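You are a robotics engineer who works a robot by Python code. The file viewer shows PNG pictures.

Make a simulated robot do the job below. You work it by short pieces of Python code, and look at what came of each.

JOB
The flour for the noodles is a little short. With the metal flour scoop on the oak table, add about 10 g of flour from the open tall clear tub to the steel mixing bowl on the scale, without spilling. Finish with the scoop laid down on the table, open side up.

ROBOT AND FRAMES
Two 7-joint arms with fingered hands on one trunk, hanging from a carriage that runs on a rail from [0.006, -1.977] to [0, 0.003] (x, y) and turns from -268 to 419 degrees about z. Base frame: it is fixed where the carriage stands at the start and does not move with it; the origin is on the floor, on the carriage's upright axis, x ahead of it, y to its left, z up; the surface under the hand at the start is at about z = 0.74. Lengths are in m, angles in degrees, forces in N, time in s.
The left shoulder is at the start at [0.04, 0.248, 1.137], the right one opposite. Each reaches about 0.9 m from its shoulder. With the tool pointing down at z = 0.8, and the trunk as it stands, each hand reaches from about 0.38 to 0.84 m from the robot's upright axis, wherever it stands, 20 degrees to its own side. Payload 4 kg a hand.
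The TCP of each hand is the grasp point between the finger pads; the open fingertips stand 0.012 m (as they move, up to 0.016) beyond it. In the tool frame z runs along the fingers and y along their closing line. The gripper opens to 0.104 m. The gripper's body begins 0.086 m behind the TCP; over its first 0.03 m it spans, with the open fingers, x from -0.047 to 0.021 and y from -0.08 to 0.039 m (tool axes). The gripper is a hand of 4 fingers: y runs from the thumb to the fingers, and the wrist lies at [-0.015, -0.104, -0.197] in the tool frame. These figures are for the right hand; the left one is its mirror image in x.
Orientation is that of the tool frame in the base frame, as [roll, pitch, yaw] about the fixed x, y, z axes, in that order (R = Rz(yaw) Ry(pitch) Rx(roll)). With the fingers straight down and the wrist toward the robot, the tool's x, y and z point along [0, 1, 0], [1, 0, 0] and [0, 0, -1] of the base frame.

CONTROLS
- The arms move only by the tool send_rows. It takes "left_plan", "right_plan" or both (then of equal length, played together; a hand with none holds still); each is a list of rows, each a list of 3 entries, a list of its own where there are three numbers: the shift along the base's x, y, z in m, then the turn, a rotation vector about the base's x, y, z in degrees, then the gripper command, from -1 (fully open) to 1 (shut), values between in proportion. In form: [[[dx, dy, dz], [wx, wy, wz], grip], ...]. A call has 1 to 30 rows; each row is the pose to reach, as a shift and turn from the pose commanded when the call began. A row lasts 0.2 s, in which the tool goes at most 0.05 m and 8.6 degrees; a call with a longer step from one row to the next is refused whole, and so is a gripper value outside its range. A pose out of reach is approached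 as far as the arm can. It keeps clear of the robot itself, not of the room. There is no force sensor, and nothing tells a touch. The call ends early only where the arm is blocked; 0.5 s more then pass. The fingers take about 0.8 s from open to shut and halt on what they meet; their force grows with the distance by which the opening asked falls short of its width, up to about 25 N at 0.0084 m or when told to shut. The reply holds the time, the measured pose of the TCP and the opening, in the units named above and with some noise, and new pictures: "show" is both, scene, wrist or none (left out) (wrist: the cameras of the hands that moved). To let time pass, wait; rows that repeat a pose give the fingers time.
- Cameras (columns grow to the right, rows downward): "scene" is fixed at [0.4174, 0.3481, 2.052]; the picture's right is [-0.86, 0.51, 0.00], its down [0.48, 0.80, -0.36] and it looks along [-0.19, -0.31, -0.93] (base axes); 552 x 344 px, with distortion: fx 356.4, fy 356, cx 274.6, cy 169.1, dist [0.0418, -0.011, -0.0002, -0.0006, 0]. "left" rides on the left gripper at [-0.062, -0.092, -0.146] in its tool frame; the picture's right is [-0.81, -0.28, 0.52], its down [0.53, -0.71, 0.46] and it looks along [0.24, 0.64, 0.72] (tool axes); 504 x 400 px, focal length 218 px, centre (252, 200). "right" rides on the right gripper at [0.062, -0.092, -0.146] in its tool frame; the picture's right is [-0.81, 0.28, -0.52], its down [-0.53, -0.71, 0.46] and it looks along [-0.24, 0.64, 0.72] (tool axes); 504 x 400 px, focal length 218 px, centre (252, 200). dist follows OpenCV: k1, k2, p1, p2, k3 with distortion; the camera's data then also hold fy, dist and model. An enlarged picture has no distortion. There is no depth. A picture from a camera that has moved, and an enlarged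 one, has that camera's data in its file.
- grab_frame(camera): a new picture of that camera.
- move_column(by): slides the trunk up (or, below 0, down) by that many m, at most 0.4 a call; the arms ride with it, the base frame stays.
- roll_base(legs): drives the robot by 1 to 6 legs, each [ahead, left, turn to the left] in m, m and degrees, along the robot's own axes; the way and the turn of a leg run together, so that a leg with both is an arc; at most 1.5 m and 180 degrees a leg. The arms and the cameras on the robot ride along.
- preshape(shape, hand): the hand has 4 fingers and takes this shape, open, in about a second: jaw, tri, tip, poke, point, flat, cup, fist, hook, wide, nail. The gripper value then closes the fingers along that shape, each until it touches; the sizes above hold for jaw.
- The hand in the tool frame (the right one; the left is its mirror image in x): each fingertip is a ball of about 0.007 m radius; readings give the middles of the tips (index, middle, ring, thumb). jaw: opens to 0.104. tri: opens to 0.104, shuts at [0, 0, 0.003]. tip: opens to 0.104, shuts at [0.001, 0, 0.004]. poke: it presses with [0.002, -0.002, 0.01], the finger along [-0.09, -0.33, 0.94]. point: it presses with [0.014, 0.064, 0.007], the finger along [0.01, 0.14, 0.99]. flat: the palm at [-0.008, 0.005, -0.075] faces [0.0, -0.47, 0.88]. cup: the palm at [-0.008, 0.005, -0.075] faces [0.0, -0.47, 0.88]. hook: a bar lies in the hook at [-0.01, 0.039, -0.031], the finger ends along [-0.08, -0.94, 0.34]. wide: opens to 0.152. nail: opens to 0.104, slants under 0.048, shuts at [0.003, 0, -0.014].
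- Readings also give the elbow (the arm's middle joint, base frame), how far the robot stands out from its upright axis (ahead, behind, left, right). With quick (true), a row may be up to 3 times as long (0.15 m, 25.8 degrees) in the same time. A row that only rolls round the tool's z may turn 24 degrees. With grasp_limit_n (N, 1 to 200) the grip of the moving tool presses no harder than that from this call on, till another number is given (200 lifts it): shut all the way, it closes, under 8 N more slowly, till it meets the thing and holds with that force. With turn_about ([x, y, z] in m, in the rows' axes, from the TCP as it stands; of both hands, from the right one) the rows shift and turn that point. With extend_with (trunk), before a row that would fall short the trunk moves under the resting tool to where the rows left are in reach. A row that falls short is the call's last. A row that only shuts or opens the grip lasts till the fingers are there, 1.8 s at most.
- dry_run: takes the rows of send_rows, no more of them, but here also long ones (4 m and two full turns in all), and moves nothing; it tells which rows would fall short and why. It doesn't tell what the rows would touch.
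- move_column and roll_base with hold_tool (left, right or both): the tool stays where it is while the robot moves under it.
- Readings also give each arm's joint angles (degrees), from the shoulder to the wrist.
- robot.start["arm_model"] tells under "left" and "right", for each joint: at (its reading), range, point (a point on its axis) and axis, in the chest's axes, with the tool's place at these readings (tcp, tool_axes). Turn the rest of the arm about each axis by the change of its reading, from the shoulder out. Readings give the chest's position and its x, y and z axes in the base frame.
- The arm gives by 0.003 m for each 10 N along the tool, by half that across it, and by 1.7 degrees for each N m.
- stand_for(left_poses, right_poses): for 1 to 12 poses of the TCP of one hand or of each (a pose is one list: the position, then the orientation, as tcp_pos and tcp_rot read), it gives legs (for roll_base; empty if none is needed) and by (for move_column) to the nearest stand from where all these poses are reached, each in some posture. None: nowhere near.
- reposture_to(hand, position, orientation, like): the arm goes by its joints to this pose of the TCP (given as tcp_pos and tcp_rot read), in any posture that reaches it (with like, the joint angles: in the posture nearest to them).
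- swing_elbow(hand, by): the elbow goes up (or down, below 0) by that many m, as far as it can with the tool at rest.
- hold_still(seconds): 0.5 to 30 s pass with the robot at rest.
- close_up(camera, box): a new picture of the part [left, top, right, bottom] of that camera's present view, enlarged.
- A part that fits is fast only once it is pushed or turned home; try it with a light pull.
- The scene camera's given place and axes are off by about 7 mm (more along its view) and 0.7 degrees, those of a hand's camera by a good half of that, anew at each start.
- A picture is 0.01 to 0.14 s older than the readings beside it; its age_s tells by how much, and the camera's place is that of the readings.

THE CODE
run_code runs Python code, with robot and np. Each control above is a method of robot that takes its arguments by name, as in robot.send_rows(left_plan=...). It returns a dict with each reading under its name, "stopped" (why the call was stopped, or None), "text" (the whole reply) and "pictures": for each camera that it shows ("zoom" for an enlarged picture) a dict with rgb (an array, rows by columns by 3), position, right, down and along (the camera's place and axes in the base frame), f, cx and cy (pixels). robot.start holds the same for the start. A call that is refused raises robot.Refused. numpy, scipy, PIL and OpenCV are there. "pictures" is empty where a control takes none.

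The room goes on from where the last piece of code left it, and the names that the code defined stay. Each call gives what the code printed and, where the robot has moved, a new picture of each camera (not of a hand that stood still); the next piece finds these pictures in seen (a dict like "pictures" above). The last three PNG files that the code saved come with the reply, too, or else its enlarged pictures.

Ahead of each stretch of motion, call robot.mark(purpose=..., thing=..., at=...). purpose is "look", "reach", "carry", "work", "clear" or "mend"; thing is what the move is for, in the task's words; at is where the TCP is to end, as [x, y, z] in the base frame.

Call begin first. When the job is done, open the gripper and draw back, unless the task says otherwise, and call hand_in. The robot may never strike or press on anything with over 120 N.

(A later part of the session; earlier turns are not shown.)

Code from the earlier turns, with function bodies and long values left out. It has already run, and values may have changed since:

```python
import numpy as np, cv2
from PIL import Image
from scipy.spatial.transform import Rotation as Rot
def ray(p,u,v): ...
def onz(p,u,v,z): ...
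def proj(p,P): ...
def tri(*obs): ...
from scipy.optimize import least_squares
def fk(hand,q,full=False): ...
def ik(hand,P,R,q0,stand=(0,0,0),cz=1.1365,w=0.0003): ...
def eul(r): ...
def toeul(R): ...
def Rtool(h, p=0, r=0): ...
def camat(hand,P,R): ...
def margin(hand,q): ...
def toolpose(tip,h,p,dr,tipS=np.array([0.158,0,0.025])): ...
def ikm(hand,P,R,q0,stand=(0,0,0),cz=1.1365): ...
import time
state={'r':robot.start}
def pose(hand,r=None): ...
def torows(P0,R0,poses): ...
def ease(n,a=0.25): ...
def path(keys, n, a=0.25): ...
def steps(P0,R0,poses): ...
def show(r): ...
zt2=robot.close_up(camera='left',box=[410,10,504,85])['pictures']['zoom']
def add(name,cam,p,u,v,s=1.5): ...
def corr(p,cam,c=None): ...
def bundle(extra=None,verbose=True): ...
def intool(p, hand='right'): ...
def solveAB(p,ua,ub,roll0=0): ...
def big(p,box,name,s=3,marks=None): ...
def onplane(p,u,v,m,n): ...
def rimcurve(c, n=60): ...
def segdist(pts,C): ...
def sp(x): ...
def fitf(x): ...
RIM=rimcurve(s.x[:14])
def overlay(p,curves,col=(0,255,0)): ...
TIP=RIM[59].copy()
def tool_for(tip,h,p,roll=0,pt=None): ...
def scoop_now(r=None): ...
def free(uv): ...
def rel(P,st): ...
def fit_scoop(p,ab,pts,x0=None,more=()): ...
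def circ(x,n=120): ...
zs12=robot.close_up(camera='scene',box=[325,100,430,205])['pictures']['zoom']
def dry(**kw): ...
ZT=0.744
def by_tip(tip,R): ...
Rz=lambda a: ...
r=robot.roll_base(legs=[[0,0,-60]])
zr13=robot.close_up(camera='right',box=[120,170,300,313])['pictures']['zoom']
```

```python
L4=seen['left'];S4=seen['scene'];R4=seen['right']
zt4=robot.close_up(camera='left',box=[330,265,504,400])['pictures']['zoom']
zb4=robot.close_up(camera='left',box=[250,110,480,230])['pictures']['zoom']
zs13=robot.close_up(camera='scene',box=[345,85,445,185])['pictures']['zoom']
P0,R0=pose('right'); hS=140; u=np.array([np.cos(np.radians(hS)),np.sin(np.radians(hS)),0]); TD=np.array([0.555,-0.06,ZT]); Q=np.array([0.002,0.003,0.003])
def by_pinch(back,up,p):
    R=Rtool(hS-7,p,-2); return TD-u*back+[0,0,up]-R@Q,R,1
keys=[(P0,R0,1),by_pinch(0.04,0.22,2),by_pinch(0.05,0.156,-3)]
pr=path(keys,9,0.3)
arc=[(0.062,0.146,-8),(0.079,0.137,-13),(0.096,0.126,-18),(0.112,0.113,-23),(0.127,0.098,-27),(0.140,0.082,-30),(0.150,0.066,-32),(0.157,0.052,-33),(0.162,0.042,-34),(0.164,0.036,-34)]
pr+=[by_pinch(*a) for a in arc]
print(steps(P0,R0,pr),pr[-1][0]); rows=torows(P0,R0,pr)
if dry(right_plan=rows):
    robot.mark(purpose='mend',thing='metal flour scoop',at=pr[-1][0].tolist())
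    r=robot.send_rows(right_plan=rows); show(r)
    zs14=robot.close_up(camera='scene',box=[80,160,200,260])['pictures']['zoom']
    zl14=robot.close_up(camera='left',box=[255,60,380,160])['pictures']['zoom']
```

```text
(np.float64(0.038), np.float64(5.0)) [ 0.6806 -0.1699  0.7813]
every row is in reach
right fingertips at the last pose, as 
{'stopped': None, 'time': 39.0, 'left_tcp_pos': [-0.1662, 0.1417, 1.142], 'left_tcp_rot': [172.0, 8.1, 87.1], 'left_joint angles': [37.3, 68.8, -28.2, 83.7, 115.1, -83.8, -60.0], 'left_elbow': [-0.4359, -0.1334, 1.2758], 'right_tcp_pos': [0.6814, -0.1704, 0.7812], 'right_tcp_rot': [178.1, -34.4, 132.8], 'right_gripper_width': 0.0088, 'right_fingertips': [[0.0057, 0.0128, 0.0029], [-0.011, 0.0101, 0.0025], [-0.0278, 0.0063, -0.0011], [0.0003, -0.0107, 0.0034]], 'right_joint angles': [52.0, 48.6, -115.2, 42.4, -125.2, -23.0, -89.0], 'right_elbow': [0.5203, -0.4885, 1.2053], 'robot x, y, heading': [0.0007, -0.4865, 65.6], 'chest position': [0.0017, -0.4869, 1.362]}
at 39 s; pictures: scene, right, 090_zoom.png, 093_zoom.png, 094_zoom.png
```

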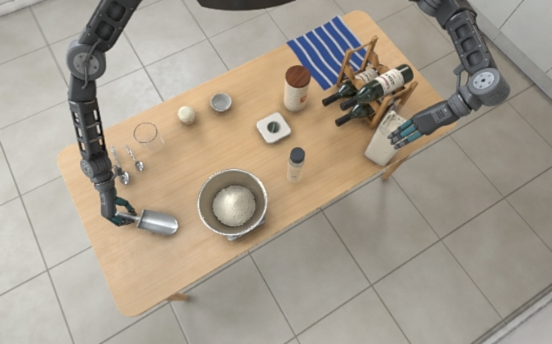

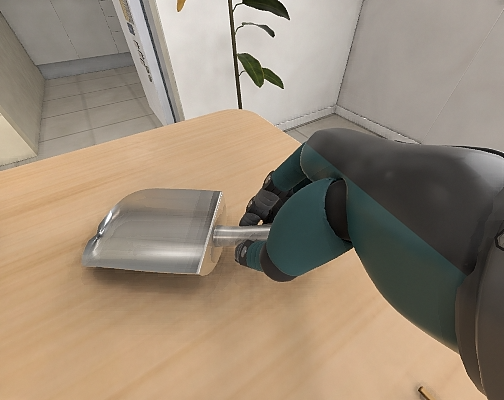

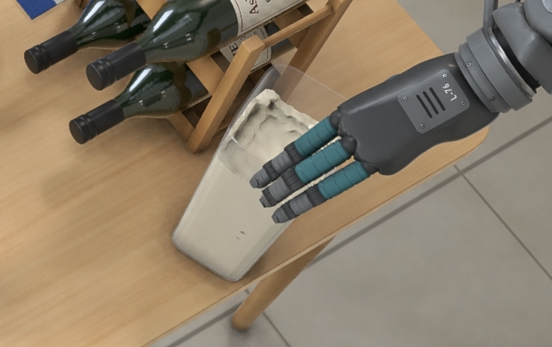

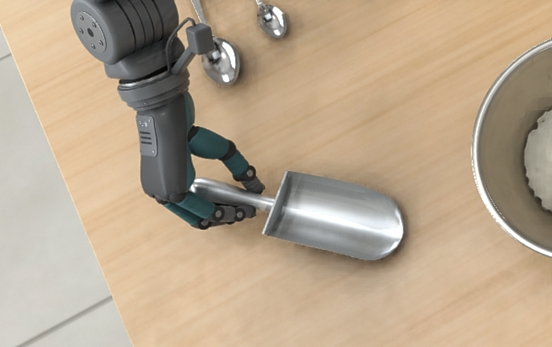

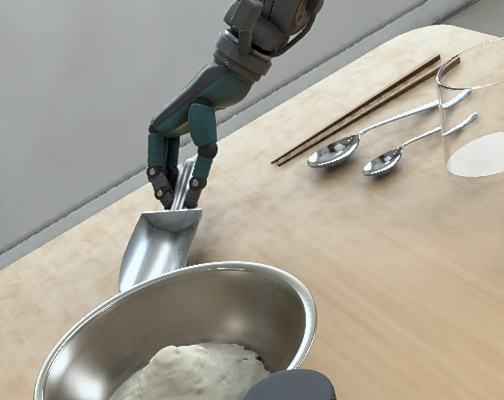

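```python
P0,R0=pr[-1][0],pr[-1][1]
P1=P0+[0,0,-0.008]; PH=np.array([0.690,-0.172,0.845]); RH=Rtool(140,0,0)
pr2=[(P0+[0,0,-0.005],R0,1),(P1,R0,0.75),(P1,R0,0.5),(P1,R0,0.2),(P1+[0,0,0.003],R0,-0.05)]+path([(P1+[0,0,0.003],R0,-0.05),(P1+[0.004,-0.003,0.035],Rtool(135,-22,-1),-0.2),(PH,RH,-0.3)],7)
print(steps(P0,R0,pr2)); rows=torows(P0,R0,pr2)
if dry(right_plan=rows):
    robot.mark(purpose='mend',thing='metal flour scoop',at=PH.tolist())
    r=robot.send_rows(right_plan=rows); show(r)
    r=robot.preshape(shape='hook',hand='right'); show(r)
    zs15=robot.close_up(camera='scene',box=[70,160,190,260])['pictures']['zoom']
    zl15=robot.close_up(camera='left',box=[262,65,346,140])['pictures']['zoom']
```

```text
(np.float64(0.0159), np.float64(6.26))
every row is in reach
right fingertips at the last pose, as 
{'stopped': None, 'time': 42.6, 'left_tcp_pos': [-0.1665, 0.1417, 1.1421], 'left_tcp_rot': [172.0, 8.1, 87.1], 'left_joint angles': [37.4, 68.8, -28.1, 83.8, 115.1, -84.0, -59.8], 'left_elbow': [-0.4359, -0.1297, 1.274], 'right_tcp_pos': [0.6909, -0.1731, 0.8449], 'right_tcp_rot': [179.9, -0.3, 140.0], 'right_gripper_width': 0.0674, 'right_fingertips': [[0.0059, 0.0399, 0.0035], [-0.0111, 0.0405, 0.0046], [-0.0286, 0.0418, 0.0006], [0.0001, -0.042, 0.0029]], 'right_joint angles': [67.5, 59.7, -111.7, 71.6, -139.4, 21.6, -107.2], 'right_elbow': [0.556, -0.5122, 1.2777], 'robot x, y, heading': [0.0007, -0.4865, 65.6], 'chest position': [0.0023, -0.4877, 1.3618]}
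{'stopped': None, 'time': 44.2, 'left_tcp_pos': [-0.1664, 0.1417, 1.142], 'left_tcp_rot': [172.0, 8.1, 87.1], 'left_joint angles': [37.4, 68.8, -28.1, 83.8, 115.1, -84.0, -59.8], 'left_elbow': [-0.4359, -0.1297, 1.274], 'right_tcp_pos': [0.6912, -0.1731, 0.8449], 'right_tcp_rot': [179.9, -0.4, 140.0], 'right_gripper_width': 0.0401, 'right_fingertips': [[0.0072, 0.0324, -0.0165], [-0.0101, 0.0371, -0.01], [-0.0282, 0.0343, -0.0138], [0.0489, 0.0486, -0.0422]], 'right_joint angles': [67.5, 59.7, -111.7, 71.5, -139.3, 21.5, -107.2], 'right_elbow': [0.556, -0.5122, 1.2777], 'robot x, y, heading': [0.0007, -0.4865, 65.6], 'chest position': [0.0024, -0.4876, 1.3618]}
at 44 s; pictures: scene, right, 099_zoom.png, 100_zoom.png
```

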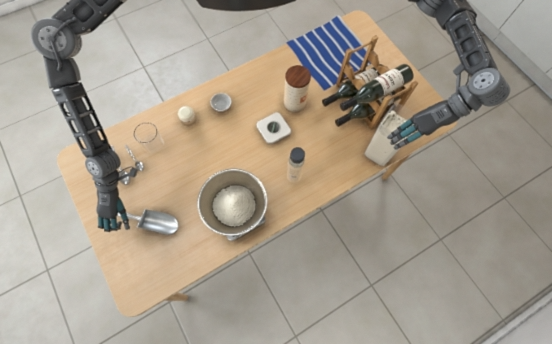

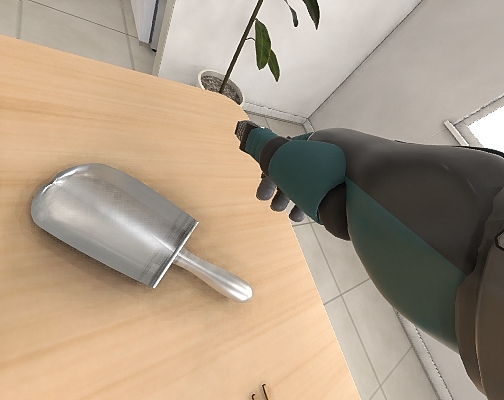

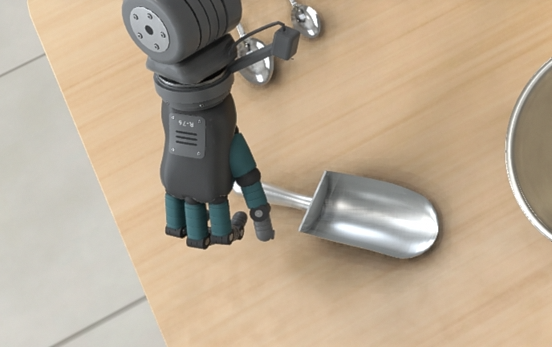

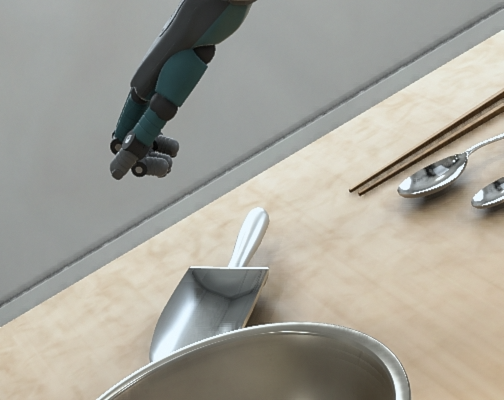

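```python
big(zs12,(220,0,440,240),'a.png',4)
Image.fromarray(zt4['rgb']).resize((1008,800),Image.BICUBIC).save('b.png')
big(zr13,(200,60,380,320),'c.png',3)
```

```text
at 44 s; pictures: a.png, b.png, c.png
```

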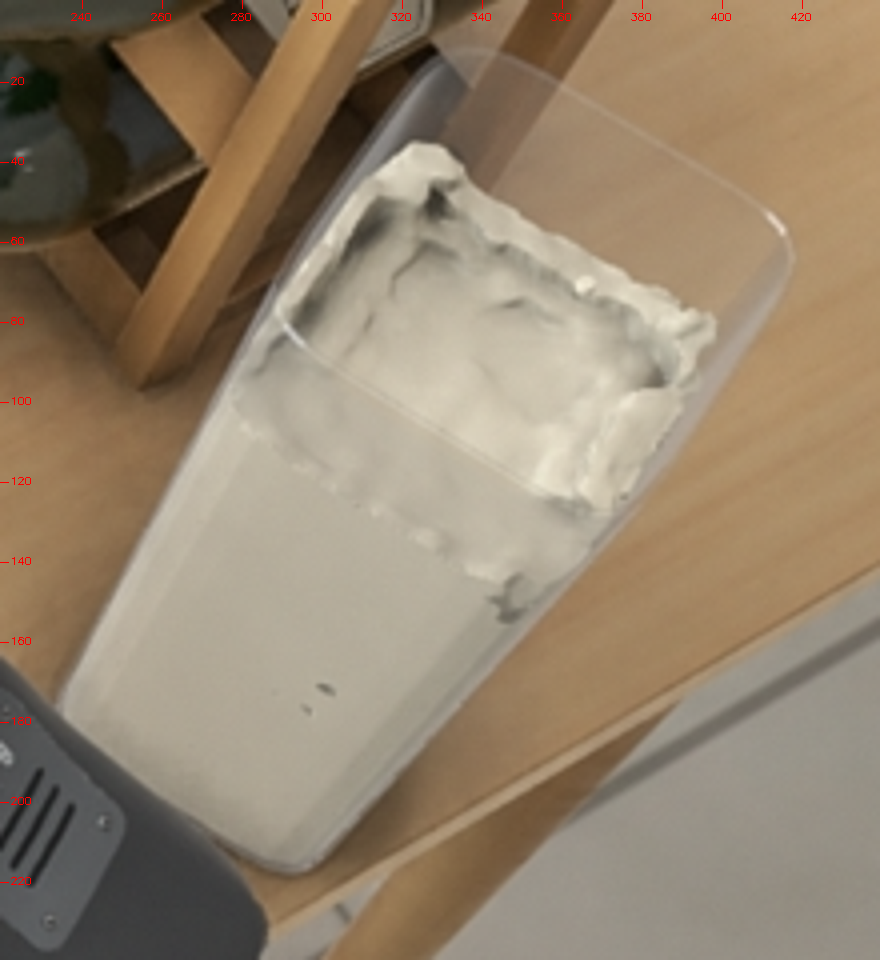

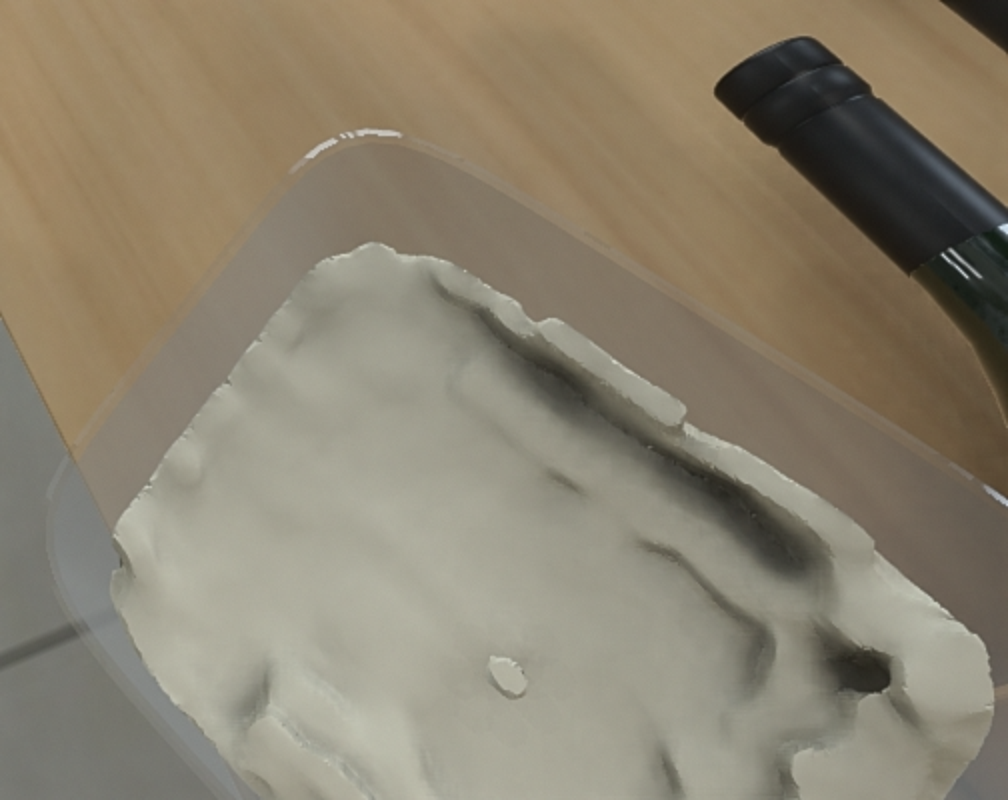

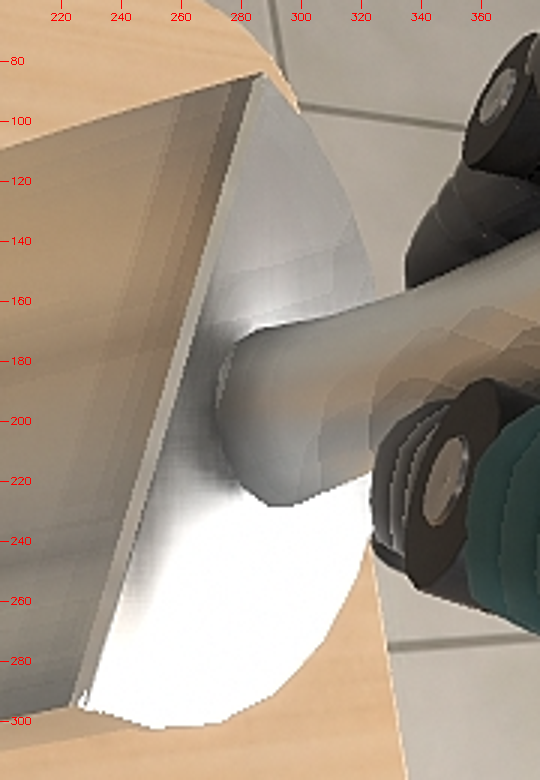

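```python
def rsq(x,n=10):
    cx,cy,z,yaw,a,b,rad=x; pts=[]
    for k,(sx,sy) in enumerate([(1,1),(-1,1),(-1,-1),(1,-1)]):
        t=np.linspace(k*np.pi/2,(k+1)*np.pi/2,n); pts.append(np.c_[sx*(a-rad)+rad*np.cos(t),sy*(b-rad)+rad*np.sin(t)])
    p=np.vstack(pts+[pts[0][:1]]); c,s_=np.cos(np.radians(yaw)),np.sin(np.radians(yaw))
    return np.c_[cx+c*p[:,0]-s_*p[:,1],cy+s_*p[:,0]+c*p[:,1],np.full(len(p),z)]
f4=lambda L:[(220+u/4-.5,v/4-.5) for u,v in L]; f2=lambda L:[(u/2-.5,v/2-.5) for u,v in L]
tv=[(corr(zs12,'scene'),f4([(470,46),(520,60),(600,110),(700,168),(770,212),(795,255),(785,290),(720,385),(660,470),(590,510),(500,466),(400,405),(300,342),(274,305),(300,245),(350,170),(420,72)]),1.0),
    (corr(zt4,'left'),f2([(365,127),(430,143),(600,235),(800,358),(990,482),(300,160),(200,285),(80,435),(50,500),(52,570),(95,650),(200,785)]),2.0)]
def ft(x): return np.concatenate([segdist(np.array(p_,float),proj(p,rsq(x)))/sg for p,p_,sg in tv])
st_=least_squares(ft,[-0.26,0.08,1.0,18,0.053,0.053,0.012],x_scale=[.01,.01,.01,5,.01,.01,.01],loss='soft_l1'); TUB=st_.x; print(TUB,np.abs(st_.fun).max())
print('pit',tri((corr(zs12,'scene'),*f4([(435,203)])[0]),(corr(zt4,'left'),*f2([(868,668)])[0])))
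print('corner heap',tri((corr(zs12,'scene'),*f4([(420,160)])[0]),(corr(zt4,'left'),*f2([(940,670)])[0])))
print('crease',tri((corr(zs12,'scene'),*f4([(410,258)])[0]),(corr(zt4,'left'),*f2([(765,650)])[0])))
print('crease2',tri((corr(zs12,'scene'),*f4([(512,303)])[0]),(corr(zt4,'left'),*f2([(672,785)])[0])))
print('near corner',tri((corr(zs12,'scene'),*f4([(240,418)])[0]),(corr(zt4,'left'),*f2([(372,245)])[0])))
print('near corner2',tri((corr(zs12,'scene'),*f4([(500,605)])[0]),(corr(zt4,'left'),*f2([(120,555)])[0])))
Image.fromarray(np.hstack([overlay(corr(zt4,'left'),[rsq(TUB)]),overlay(corr(zt2,'left'),[rsq(TUB)]),np.pad(overlay(corr(zs12,'scene'),[rsq(TUB)]),((0,53),(0,0),(0,0)))])).save('a.png')
q=corr(intool(zr13),'right')
pts13=[(230,103),(170,121),(135,140),(115,168),(95,210),(75,242),(72,268),(55,285),(42,312),(130,308),(50,324)]
state_r=state['r']
T13,R13=fit_scoop(zr13,[(287,85),(226,296)],pts13)
for uv in [(288,85),(300,100),(313,123),(322,145),(325,160),(322,243),(308,274),(291,291),(274,300),(253,302),(229,296),(290,198)]:
    print((R13.T@(onplane(q,*uv,T13-R13[:,0]*0.001,R13[:,0])-T13)).round(4))
```

```text
[-0.2608  0.0703  1.0004 22.8639  0.0527  0.0577  0.0212] 11.858273749112858
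pit (array([-0.2842,  0.028 ,  0.9542]), [0.0057, 0.0057])
corner heap (array([-0.2869,  0.0184,  0.9573]), [0.0038, 0.0038])
crease (array([-0.2782,  0.0342,  0.9373]), [0.0046, 0.0046])
crease2 (array([-0.2888,  0.0612,  0.9433]), [0.0043, 0.0043])
near corner (array([-0.2032,  0.0502,  0.9479]), [0.0063, 0.0063])
near corner2 (array([-0.2329,  0.1277,  0.9366]), [0.0052, 0.0052])
fit [ 0.0275 -0.0019  0.018 ] [  4.6 -65.2 -11.9] tip [ 0.0558 -0.0102  0.1482] rms 0.91
[-0.001   0.0345 -0.0008]
[-0.001   0.0332  0.0061]
[-0.001   0.0296  0.0147]
[-0.001   0.0249  0.0215]
[-0.001   0.0207  0.0246]
[-0.001  -0.0063  0.0319]
[-0.001  -0.018   0.0285]
[-0.001  -0.0255  0.0229]
[-0.001  -0.0304  0.017 ]
[-0.001  -0.0339  0.0094]
[-0.001  -0.0356  0.0006]
[-0.001  -0.0001  0.0131]
at 44 s; pictures: a.png
```

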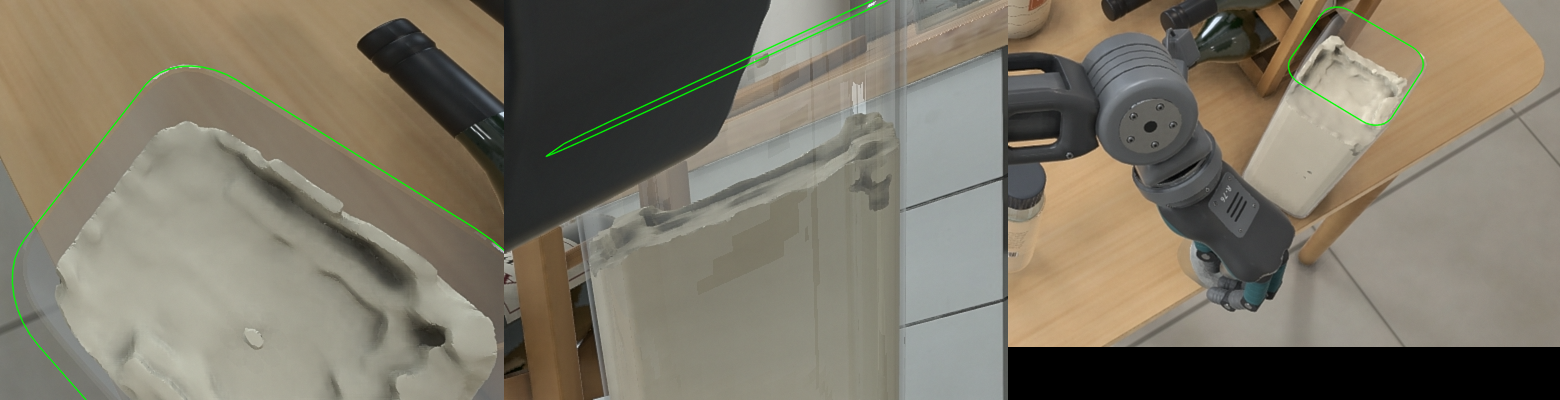

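```python
zr15=robot.close_up(camera='right',box=[20,140,260,330])['pictures']['zoom']
big(zr15,(0,20,504,400),'a.png',2)
```

```text
at 44 s; pictures: a.png
```

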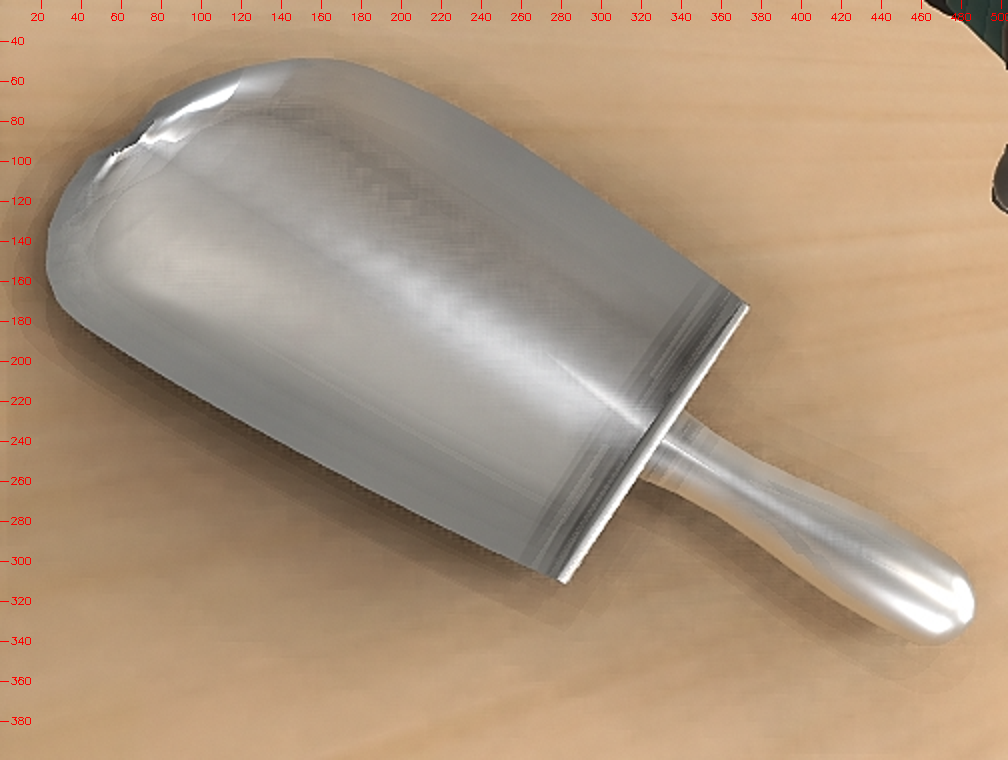

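```python
g2=lambda L:[(u/2-.5,20+v/2-.5) for u,v in L]
pts15=g2([(640,222),(520,145),(420,86),(350,61),(290,58),(220,74),(160,101),(138,133),(90,158),(55,210),(46,265),(70,315),(180,385),(320,460),(450,527)])
ab15=g2([(749,306),(565,583)])
P,R=pose('right')
o0=np.array([0.657,-0.148,0.779]); Rs0=Rtool(141,0,-12)
x0=np.r_[R.T@(o0-P),Rot.from_matrix(R.T@Rs0).as_rotvec()]
T_,R_=fit_scoop(zr15,ab15,pts15,x0=x0); print(P+R@T_,Rot.from_matrix(R@R_).as_euler('ZYX',degrees=True))
more=[(corr(zs15,'scene'),[(298,231),(327,171)],[(350,246),(400,258),(422,254),(436,238),(438,220),(428,200),(405,187),(370,178)]),
      (corr(zl15,'left'),[(190,267),(269,268)],[(172,298),(155,332),(258,298)])]
T_,R_=fit_scoop(zr15,ab15,pts15,x0=np.r_[T_,Rot.from_matrix(R_).as_rotvec()],more=more); oS,RsS=P+R@T_,R@R_; print(oS,Rot.from_matrix(RsS).as_euler('ZYX',degrees=True))
Image.fromarray(np.hstack([overlay(corr(zr15,'right'),[RIM@RsS.T+oS]),overlay(corr(zl15,'left'),[RIM@RsS.T+oS]),np.pad(overlay(corr(zs15,'scene'),[RIM@RsS.T+oS]),((0,53),(0,0),(0,0)))])).save('a.png')
```

```text
fit [ 0.04   -0.0117  0.0645] [-9.7 -0.2  3.6] tip [0.1699 0.0012 0.0925] rms 0.54
[ 0.6527 -0.1559  0.7807] [136.3931  -0.2381 170.2004]
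fit [ 0.0401 -0.0109  0.0676] [-10.4   0.8   3.3] tip [0.1705 0.0016 0.0933] rms 0.76
[ 0.6532 -0.1552  0.7776] [136.749   -1.2181 169.503 ]
at 44 s; pictures: a.png
```

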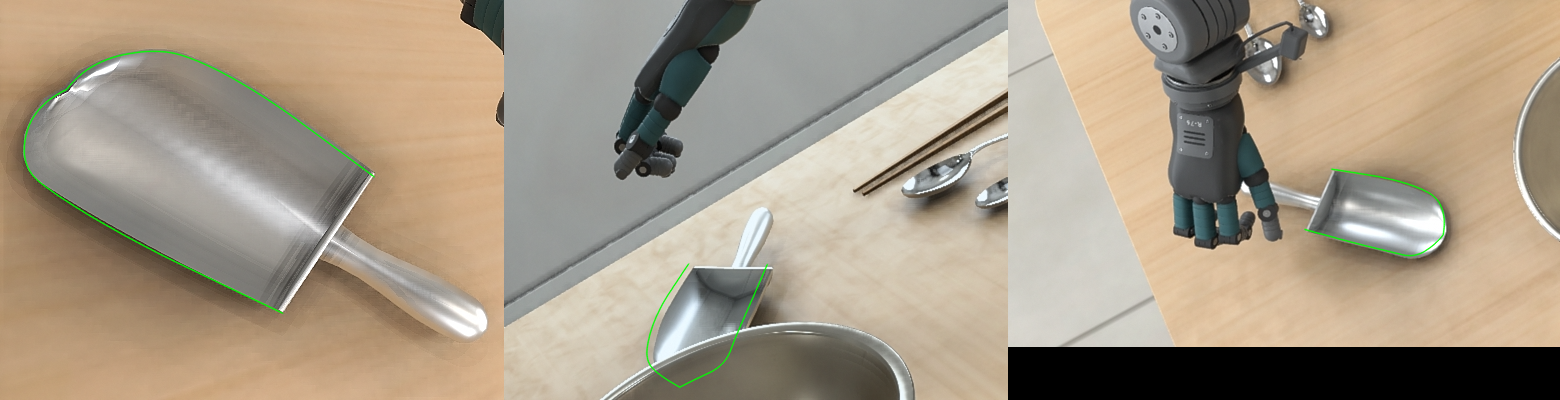

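```python
oS=np.array([0.653,-0.1555,0.7785]); RsS=Rtool(136.6,-0.3,-10.5)
G3=oS+RsS@np.array([0.016,0,0.0045]); RG3=RsS@Rot.from_euler('y',-2,degrees=True).as_matrix()
print(G3,toeul(RG3))
robot.mark(purpose='reach',thing='metal flour scoop',at=G3.tolist())
r=robot.preshape(shape='jaw',hand='right'); state['r']=r
P0,R0=PH,RH
pr=path([(P0,R0,-1),(G3-RG3[:,2]*0.035,RG3,-1),(G3,RG3,-1)],8); rows=torows(P0,R0,pr); print(steps(P0,R0,pr))
if dry(right_plan=rows):
    r=robot.send_rows(right_plan=rows); show(r)
    zr16=robot.close_up(camera='right',box=[40,90,330,320])['pictures']['zoom']
    zs16=robot.close_up(camera='scene',box=[100,185,190,255])['pictures']['zoom']
    zl16=robot.close_up(camera='left',box=[262,80,346,147])['pictures']['zoom']
```

```text
[ 0.6419 -0.1439  0.7742] [169.4957   1.6665 136.2354]
(np.float64(0.019), np.float64(2.66))
right hand would fall short: row 4, 5, 6, 7, 8 (row 4: joint 5 at its end (1 is at the shoulder); short by 0.014 m and 3.0 degrees; another posture of the arm reaches the last pose; with extend_with the robot looks for a place from which the rows are in reach)
right fingertips at the last pose, as now bent (base frame): [[0.679, -0.097, 0.781], [0.691, -0.11, 0.78], [0.703, -0.121, 0.785], [0.601, -0.178, 0.76]]
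at 45 s; pictures: scene, right
```

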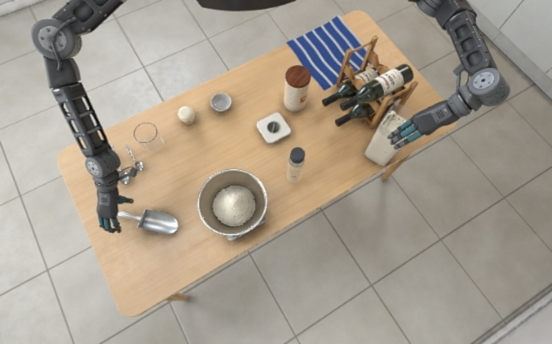

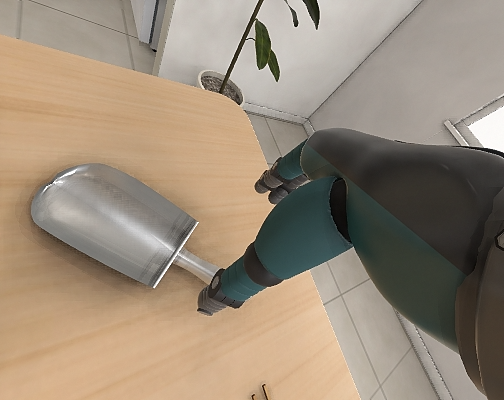

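```python
RS=RG3.T@RsS; TS=RG3.T@(oS-G3); print(TS,toeul(RS),TS+RS@TIP)
TC=TUB[:2].copy(); hT=200; uT=np.array([np.cos(np.radians(hT)),np.sin(np.radians(hT))])
qa=np.array(state['r']['right_joint angles']); qb=qa+[0,0,0,0,180,0,180]; qb[5]=-qa[5]
print('flip check',fk('right',qa)[0],fk('right',qb)[0])
for name,qq in (('same',qa),('flip',qb)):
  for cz in (1.362,1.28,1.2):
    q,e,er,pts=ikm('right',G3,RG3,qq,stand=(0,-0.487,65.6),cz=cz); out=[('g',round(margin('right',q)),round(e,3))]; qg=q
    q=np.array([90,30,-110,90,-120,80,-125.]) if name=='same' else np.array([90,30,-110,90,60,-80,55.])
    for (a,z,p) in ((0.03,1.05,0),(0.035,0.97,25),(0.035,0.92,50),(-0.01,0.92,65),(0.01,0.98,75)):
        P,R=tool_for(np.r_[TC+a*uT,z],hT,p); q,e,er,pts=ikm('right',P,R,q,stand=(0,-0.487,125),cz=cz); out.append(round(margin('right',q)) if e<0.002 else -1)
    out.append('|'); q=np.array([90,30,-110,120,-130,80,-110.]) if name=='same' else np.array([90,30,-110,120,50,-80,70.])
    for p in (0,25,45,60):
        P,R=tool_for([0.38,-0.04,0.89],125,p); q,e,er,pts=ikm('right',P,R,q,stand=(0,-0.2,5),cz=cz); out.append(round(margin('right',q)) if e<0.002 else -1)
    print(name,cz,out,qg.round())
```

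```text
[-0.0161  0.     -0.0039] [0. 2. 0.] [ 0.1153 -0.      0.0195]
flip check [ 0.5735 -0.496  -0.5175] [ 0.5735 -0.4963 -0.5175]
same 1.362 [('g', 1, np.float64(0.006)), 33, 28, 16, 10, 4, '|', 11, 19, 12, 2] [  24.   44.  -48.   64. -163.   29. -123.]
same 1.28 [('g', 1, np.float64(0.003)), 36, 26, 15, 9, 3, '|', 20, 27, 12, 1] [  47.   60.  -83.   82. -163.   38.  -96.]
same 1.2 [('g', 2, np.float64(0.0)), 35, 25, 15, 9, 4, '|', 25, 29, 13, 2] [  61.   68.  -94.   95. -162.   44.  -93.]
flip 1.362 [('g', 53, np.float64(0.0)), 38, 27, 16, 10, 4, '|', 39, 28, 13, 2] [ 47.  50. -94.  67.  -2. -32. 107.]
flip 1.28 [('g', 49, np.float64(0.0)), 36, 26, 15, 9, 3, '|', 31, 28, 13, 2] [ 56.  60. -98.  84.   8. -38.  99.]
flip 1.2 [('g', 48, np.float64(0.0)), 34, 25, 15, 9, 4, '|', 25, 29, 13, 2] [ 65.  68. -99.  95.  18. -43.  89.]
at 45 s; pictures: none, as the robot has not moved
```

```python
stn=(0.002,-0.4876,65.6); Rb=Rz(stn[2])
PP=G3-RG3[:,2]*0.10
qf,e,er,pts=ikm('right',PP,RG3,qb,stand=stn,cz=1.362); print(PP,qf.round(),e)
tips=np.array([[0.006,0.059,0.003],[-0.028,0.06,0],[0,-0.06,0.002],[0.062,-0.092,-0.146]])
for t in np.linspace(0,1,11):
    p,R_=fk('right',qa+(qf-qa)*t); p=Rb@p+[stn[0],stn[1],1.362]; R_=Rb@R_
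    print(round(t,1),p.round(3),(tips@R_.T+p)[:,2].round(3))
```

```text
[ 0.6272 -0.1551  0.8724] [ 57.  64. -98.  91.   8. -42.  99.] 1.4802415042262512e-06
0.0 [ 0.691 -0.17   0.844] [0.841 0.844 0.843 0.991]
0.1 [ 0.64  -0.136  0.854] [0.844 0.832 0.863 1.027]
0.2 [ 0.61  -0.103  0.88 ] [0.853 0.833 0.909 1.052]
0.3 [ 0.604 -0.076  0.911] [0.865 0.847 0.959 1.055]
0.4 [ 0.617 -0.063  0.934] [0.876 0.871 0.994 1.035]
0.5 [ 0.637 -0.064  0.944] [0.887 0.899 1.    1.002]
0.6 [ 0.655 -0.076  0.94 ] [0.897 0.922 0.98  0.969]
0.7 [ 0.663 -0.095  0.926] [0.903 0.934 0.942 0.951]
0.8 [ 0.659 -0.116  0.907] [0.904 0.931 0.902 0.952]
0.9 [ 0.646 -0.136  0.888] [0.897 0.913 0.873 0.971]
1.0 [ 0.627 -0.155  0.872] [0.88  0.884 0.86  0.997]
at 45 s; pictures: none, as the robot has not moved
```

```python
robot.mark(purpose='reach',thing='metal flour scoop',at=G3.tolist())
r=robot.reposture_to(hand='right',position=PP.tolist(),orientation=toeul(RG3).tolist(),like=qf.tolist()); show(r)
zr17=robot.close_up(camera='right',box=[20,140,260,330])['pictures']['zoom']
P,R=pose('right')
Image.fromarray(overlay(corr(zr17,'right'),[RIM@RsS.T+oS])).save('a.png')
```

```text
{'stopped': None, 'time': 49.8, 'left_tcp_pos': [-0.1664, 0.1416, 1.142], 'left_tcp_rot': [172.0, 8.1, 87.1], 'left_joint angles': [37.3, 68.8, -28.2, 83.7, 115.1, -83.8, -59.9], 'left_elbow': [-0.4349, -0.1326, 1.2726], 'right_tcp_pos': [0.6276, -0.1556, 0.8729], 'right_tcp_rot': [169.2, 1.5, 136.3], 'right_gripper_width': 0.0968, 'right_fingertips': [[0.0062, 0.058, 0.0024], [-0.011, 0.0586, 0.0036], [-0.0279, 0.0587, -0.0003], [-0.0002, -0.0588, 0.0022]], 'right_joint angles': [53.4, 63.5, -93.4, 90.1, 7.3, -41.7, 96.9], 'right_elbow': [0.5527, -0.5444, 1.2574], 'robot x, y, heading': [0.0007, -0.4865, 65.6], 'chest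 position': [0.0006, -0.4876, 1.3628]}
at 50 s; pictures: scene, right, a.png
```

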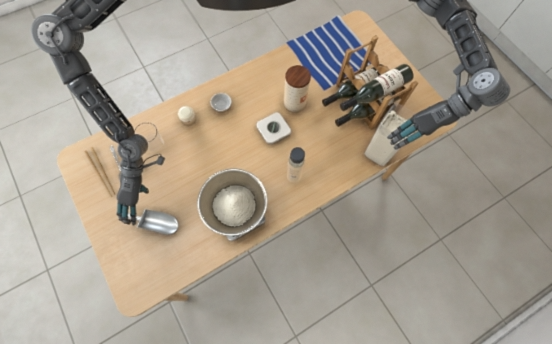

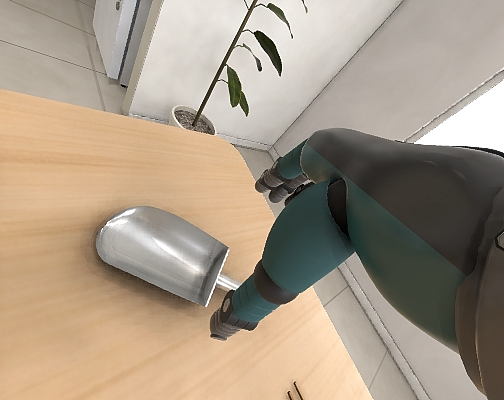

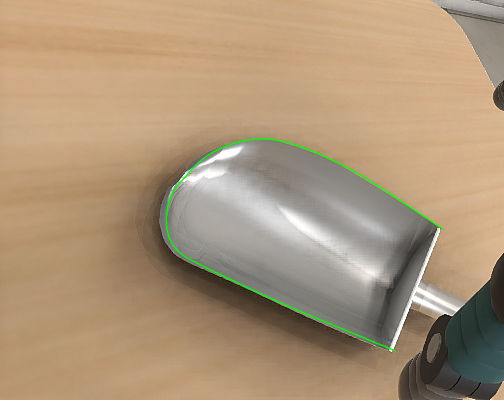

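```python
G3b=G3+RsS[:,0]*0.001
pr=path([(PP,RG3,-1),(G3b,RG3,-0.85)],7); rows=torows(PP,RG3,pr); print(steps(PP,RG3,pr))
if dry(right_plan=rows):
    r=robot.send_rows(right_plan=rows); show(r)
    zr16=robot.close_up(camera='right',box=[40,90,330,320])['pictures']['zoom']
    zs16=robot.close_up(camera='scene',box=[100,185,190,255])['pictures']['zoom']
    zl16=robot.close_up(camera='left',box=[262,80,346,147])['pictures']['zoom']
```

```text
(np.float64(0.0179), np.float64(0.0))
every row is in reach
right fingertips at the last pose, as 
{'stopped': None, 'time': 53.6, 'left_tcp_pos': [-0.1663, 0.1418, 1.1421], 'left_tcp_rot': [172.0, 8.1, 87.1], 'left_joint angles': [37.3, 68.8, -28.2, 83.7, 115.1, -83.8, -59.9], 'left_elbow': [-0.4349, -0.1326, 1.2726], 'right_tcp_pos': [0.6405, -0.1441, 0.7736], 'right_tcp_rot': [169.3, 1.5, 136.4], 'right_gripper_width': 0.0949, 'right_fingertips': [[0.0062, 0.0537, 0.0057], [-0.0108, 0.0547, 0.0035], [-0.0281, 0.0559, -0.0002], [0.0001, -0.0568, 0.002]], 'right_joint angles': [45.8, 49.6, -92.5, 66.5, -2.9, -31.8, 106.6], 'right_elbow': [0.5202, -0.4966, 1.2001], 'robot x, y, heading': [0.0007, -0.4865, 65.6], 'chest position': [0.0007, -0.4875, 1.3628]}
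at 54 s; pictures: scene, right, 111_zoom.png, 112_zoom.png, 113_zoom.png
```

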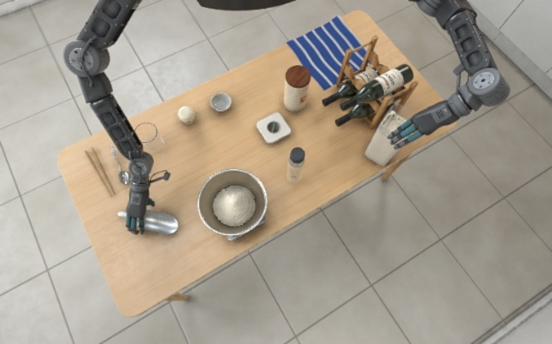

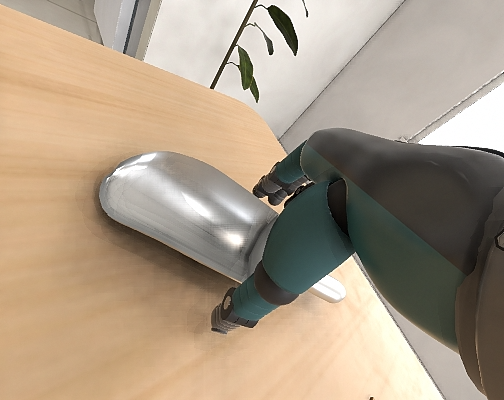

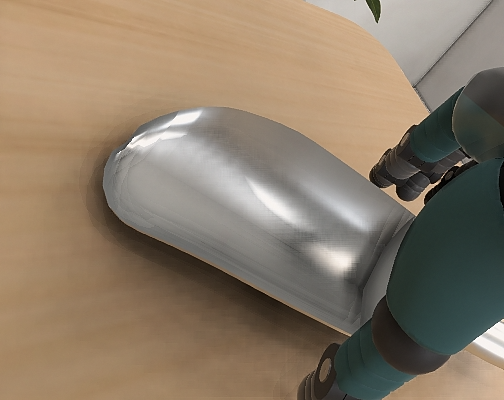

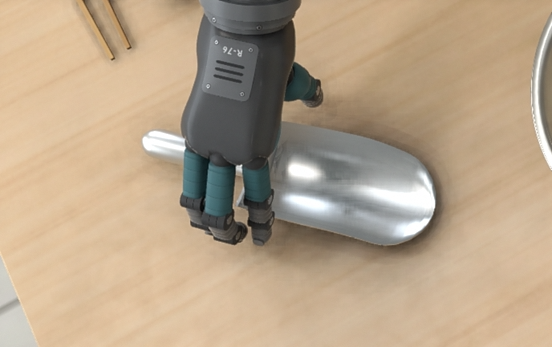

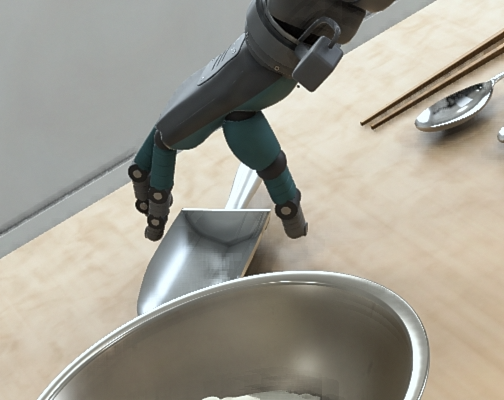

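```python
pts16=[(400,205),(340,163),(280,126),(230,108),(190,108),(145,123),(128,146),(112,157),(103,185),(110,215),(135,232),(220,270),(300,310)]
more=[(corr(zs16,'scene'),[],[(300,124),(350,136),(400,152),(425,170),(436,200),(428,226),(400,245),(350,238),(290,222)])]
T_,R_=fit_scoop(zr16,[],pts16,more=more)
for n,t in zip(('index','middle','ring','thumb'),r['right_fingertips']): print(n,R_.T@(np.array(t)-T_))
P,R=pose('right')
sc=corr(zs16,'scene'); print(proj(sc,[P+R@T_+R@R_@RIM[0]]),proj(sc,[P+R@np.array(t) for t in r['right_fingertips']]))
big(zs16,(160,140,320,270),'a.png',5)
```

```text
fit [-0.0129  0.0025 -0.0021] [-3.  -0.6 -0.1] tip [0.1173 0.0036 0.0272] rms 0.5
index [0.019  0.0508 0.0103]
middle [0.002  0.0519 0.0083]
ring [-0.0153  0.0532  0.0048]
thumb [ 0.0132 -0.0594  0.0009]
[[237.4925 205.6864]] [[257.0836 237.191 ]
 [233.0555 232.1701]
 [207.8994 226.5199]
 [306.3131  98.0164]]
at 54 s; pictures: a.png
```

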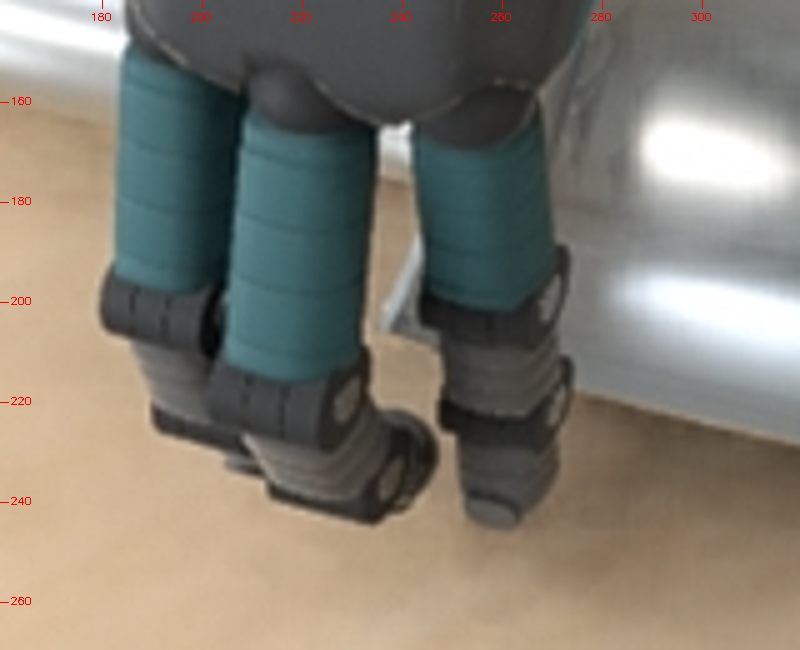

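```python
dd=RsS[:,0]*0.003+RsS[:,2]*0.001+RsS[:,1]*0.0005; G4=G3b+dd
rows=[[dd.tolist(),[0,0,0],g] for g in (-0.7,-0.5,-0.25,0.2,1)]
r=robot.send_rows(right_plan=rows); show(r)
zr18=robot.close_up(camera='right',box=[40,90,330,320])['pictures']['zoom']
zs18=robot.close_up(camera='scene',box=[100,185,190,255])['pictures']['zoom']
zl18=robot.close_up(camera='left',box=[262,80,346,147])['pictures']['zoom']
```

```text
{'stopped': None, 'time': 55.7, 'left_tcp_pos': [-0.1664, 0.1416, 1.142], 'left_tcp_rot': [172.0, 8.1, 87.1], 'left_joint angles': [37.3, 68.8, -28.2, 83.7, 115.1, -83.8, -59.9], 'left_elbow': [-0.4349, -0.1326, 1.2726], 'right_tcp_pos': [0.6408, -0.1413, 0.7727], 'right_tcp_rot': [169.2, 1.5, 136.5], 'right_gripper_width': 0.064, 'right_fingertips': [[0.006, 0.041, 0.004], [-0.0109, 0.041, 0.004], [-0.0279, 0.0351, -0.0004], [0.0009, -0.0397, 0.0031]], 'right_joint angles': [45.8, 49.2, -92.5, 66.3, -2.7, -32.1, 106.3], 'right_elbow': [0.5197, -0.4963, 1.2007], 'robot x, y, heading': [0.0007, -0.4865, 65.6], 'chest position': [0.0006, -0.4876, 1.3628]}
at 56 s; pictures: scene, right, 116_zoom.png, 117_zoom.png, 118_zoom.png
```

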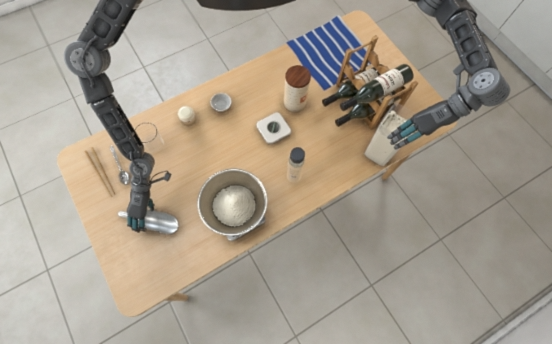

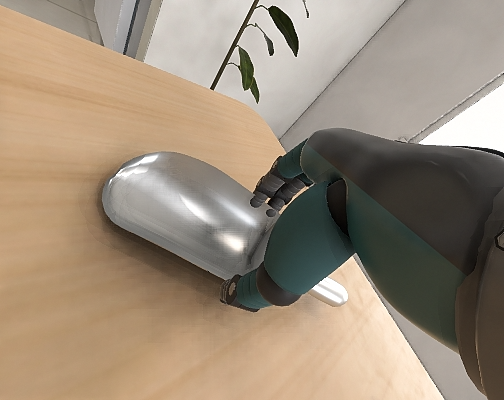

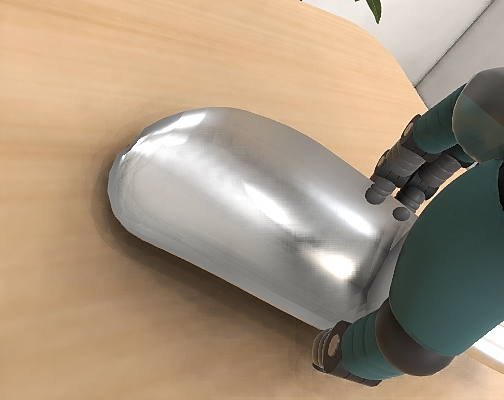

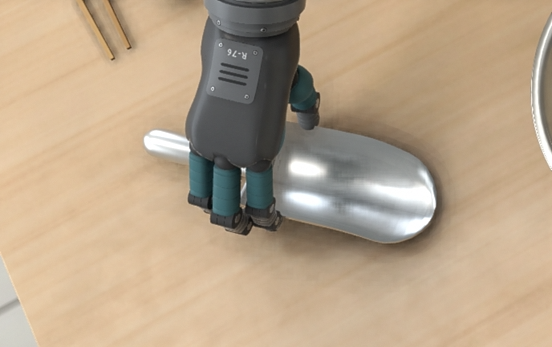

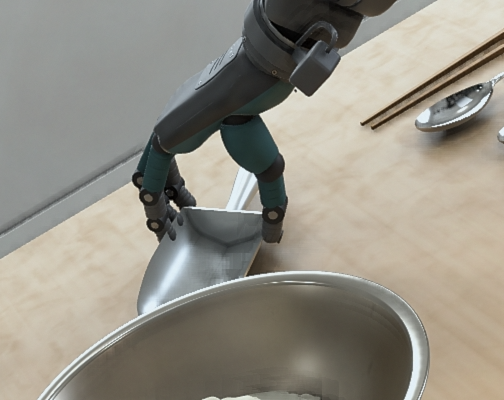

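```python
robot.mark(purpose='carry',thing='metal flour scoop',at=(G4+[0,0,0.06]).tolist())
r=robot.send_rows(right_plan=[[[0,0,z],[0,0,0],1] for z in (0.006,0.018,0.036,0.052,0.06)]); show(r)
time.sleep(1.0)
zr19=robot.close_up(camera='right',box=[85,130,305,305])['pictures']['zoom']
zs19=robot.close_up(camera='scene',box=[100,185,190,255])['pictures']['zoom']
zl19=robot.close_up(camera='left',box=[255,65,339,132])['pictures']['zoom']
```

```text
{'stopped': None, 'time': 57.1, 'left_tcp_pos': [-0.1664, 0.1417, 1.1419], 'left_tcp_rot': [172.0, 8.1, 87.1], 'left_joint angles': [37.3, 68.8, -28.2, 83.7, 115.1, -83.8, -59.9], 'left_elbow': [-0.4349, -0.1326, 1.2726], 'right_tcp_pos': [0.6396, -0.1404, 0.8321], 'right_tcp_rot': [169.2, 1.5, 136.5], 'right_gripper_width': 0.0625, 'right_fingertips': [[0.006, 0.041, 0.004], [-0.0109, 0.041, 0.004], [-0.0279, 0.0339, 0.0011], [0.0009, -0.0397, 0.0031]], 'right_joint angles': [50.1, 57.1, -91.9, 79.1, 4.6, -37.0, 98.6], 'right_elbow': [0.5392, -0.5195, 1.2338], 'robot x, y, heading': [0.0007, -0.4865, 65.6], 'chest position': [0.0006, -0.4875, 1.3627]}
at 57 s; pictures: scene, right, 121_zoom.png, 122_zoom.png, 123_zoom.png
```

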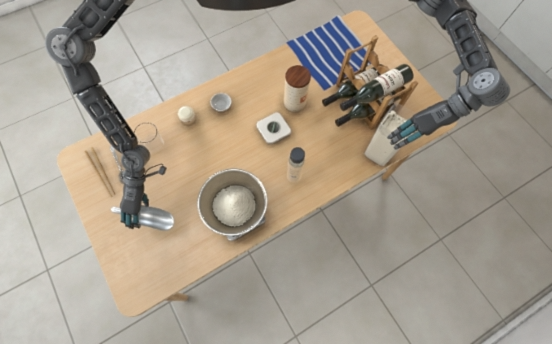

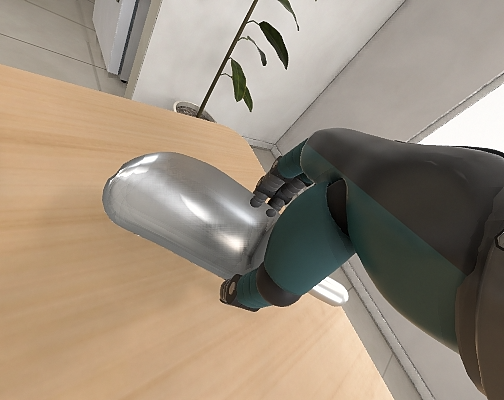

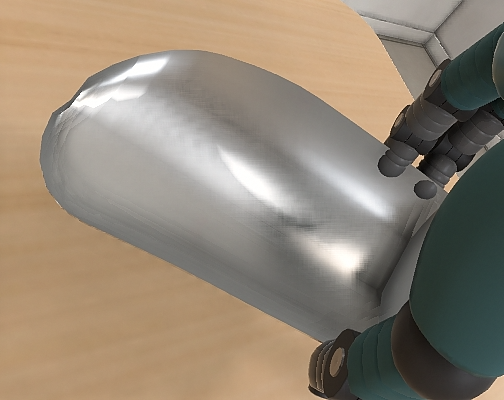

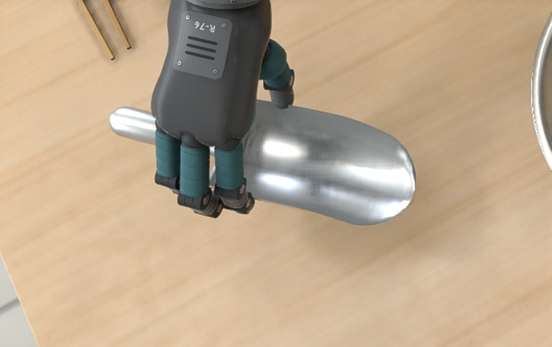

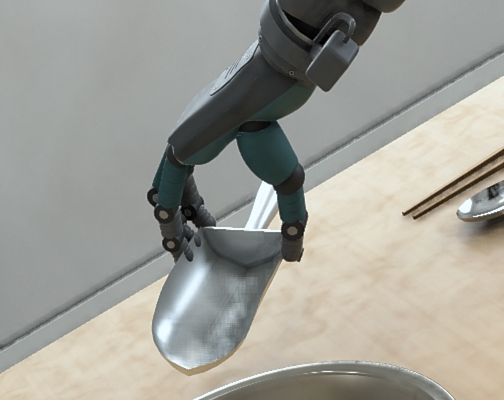

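```python
pts19=[(380,143),(330,106),(280,77),(220,55),(175,49),(130,57),(92,76),(72,98),(52,113),(41,150),(46,190),(65,211),(130,246),(220,290),(310,337)]
more=[(corr(zs19,'scene'),[],[(300,108),(350,119),(390,135),(408,153),(416,180),(406,208),(375,225),(330,217),(270,201)])]
T_,R_=fit_scoop(zr19,[],pts19,more=more)
# corners in the left picture: use relative roll only
P,R=pose('right'); print(proj(corr(zl19,'left'),[P+R@(T_+R_@RIM[0]),P+R@(T_+R_@RIM[-1]),P+R@(T_+R_@TIP)]+[P+R@np.array(t) for t in r['right_fingertips']]).round(1))
TS,RS=T_,R_
hT=201; uT=np.array([np.cos(np.radians(hT)),np.sin(np.radians(hT))])
for y0 in (-0.487,-0.6):
  for hd in (125,135,145):
    q=np.array([90,30,-110,90,60,-80,55.]); out=[]
    for (a,z,p) in ((0.03,1.05,0),(0.035,0.97,25),(0.035,0.92,50),(-0.01,0.92,65),(0.01,0.98,75)):
        P,R=tool_for(np.r_[TC+a*uT,z],hT,p); q,e,er,pts=ikm('right',P,R,q,stand=(0,y0,hd),cz=1.362); out.append(round(margin('right',q)) if e<0.002 else -1)
    print(y0,hd,out,q.round(),pts[3].round(2))
```

```text
fit [-0.0165 -0.0016 -0.0056] [-5.2  0.   0.6] tip [0.114  0.0023 0.0222] rms 0.41
[[192.  222.6]
 [283.8 229.5]
 [177.9 372.8]
 [174.6 256.9]
 [182.3 243.2]
 [198.1 225.9]
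 [281.7 250.7]]
-0.487 125 [41, 29, 17, 10, 4] [  79.  -18. -121.   31.   44. -111.   38.] [-0.09 -0.15  1.29]
-0.487 135 [32, 26, 16, 9, 3] [  92.   -5. -137.   55.   70. -112.   54.] [-0.12 -0.09  1.35]
-0.487 145 [23, 23, 14, 8, 2] [  98.    8. -141.   70.   76. -113.   64.] [-0.14 -0.05  1.39]
-0.6 125 [50, 37, 16, -1, -1] [ 73. -18. -96.  11.  13. -92.  26.] [-0.09 -0.27  1.27]
-0.6 135 [48, 34, 23, 17, 13] [  78.   -4. -116.   24.   38. -102.   33.] [-0.11 -0.21  1.28]
-0.6 145 [43, 32, 20, 13, 8] [  90.   16. -132.   53.   56. -107.   48.] [-0.11 -0.14  1.34]
at 57 s; pictures: none, as the robot has not moved
```

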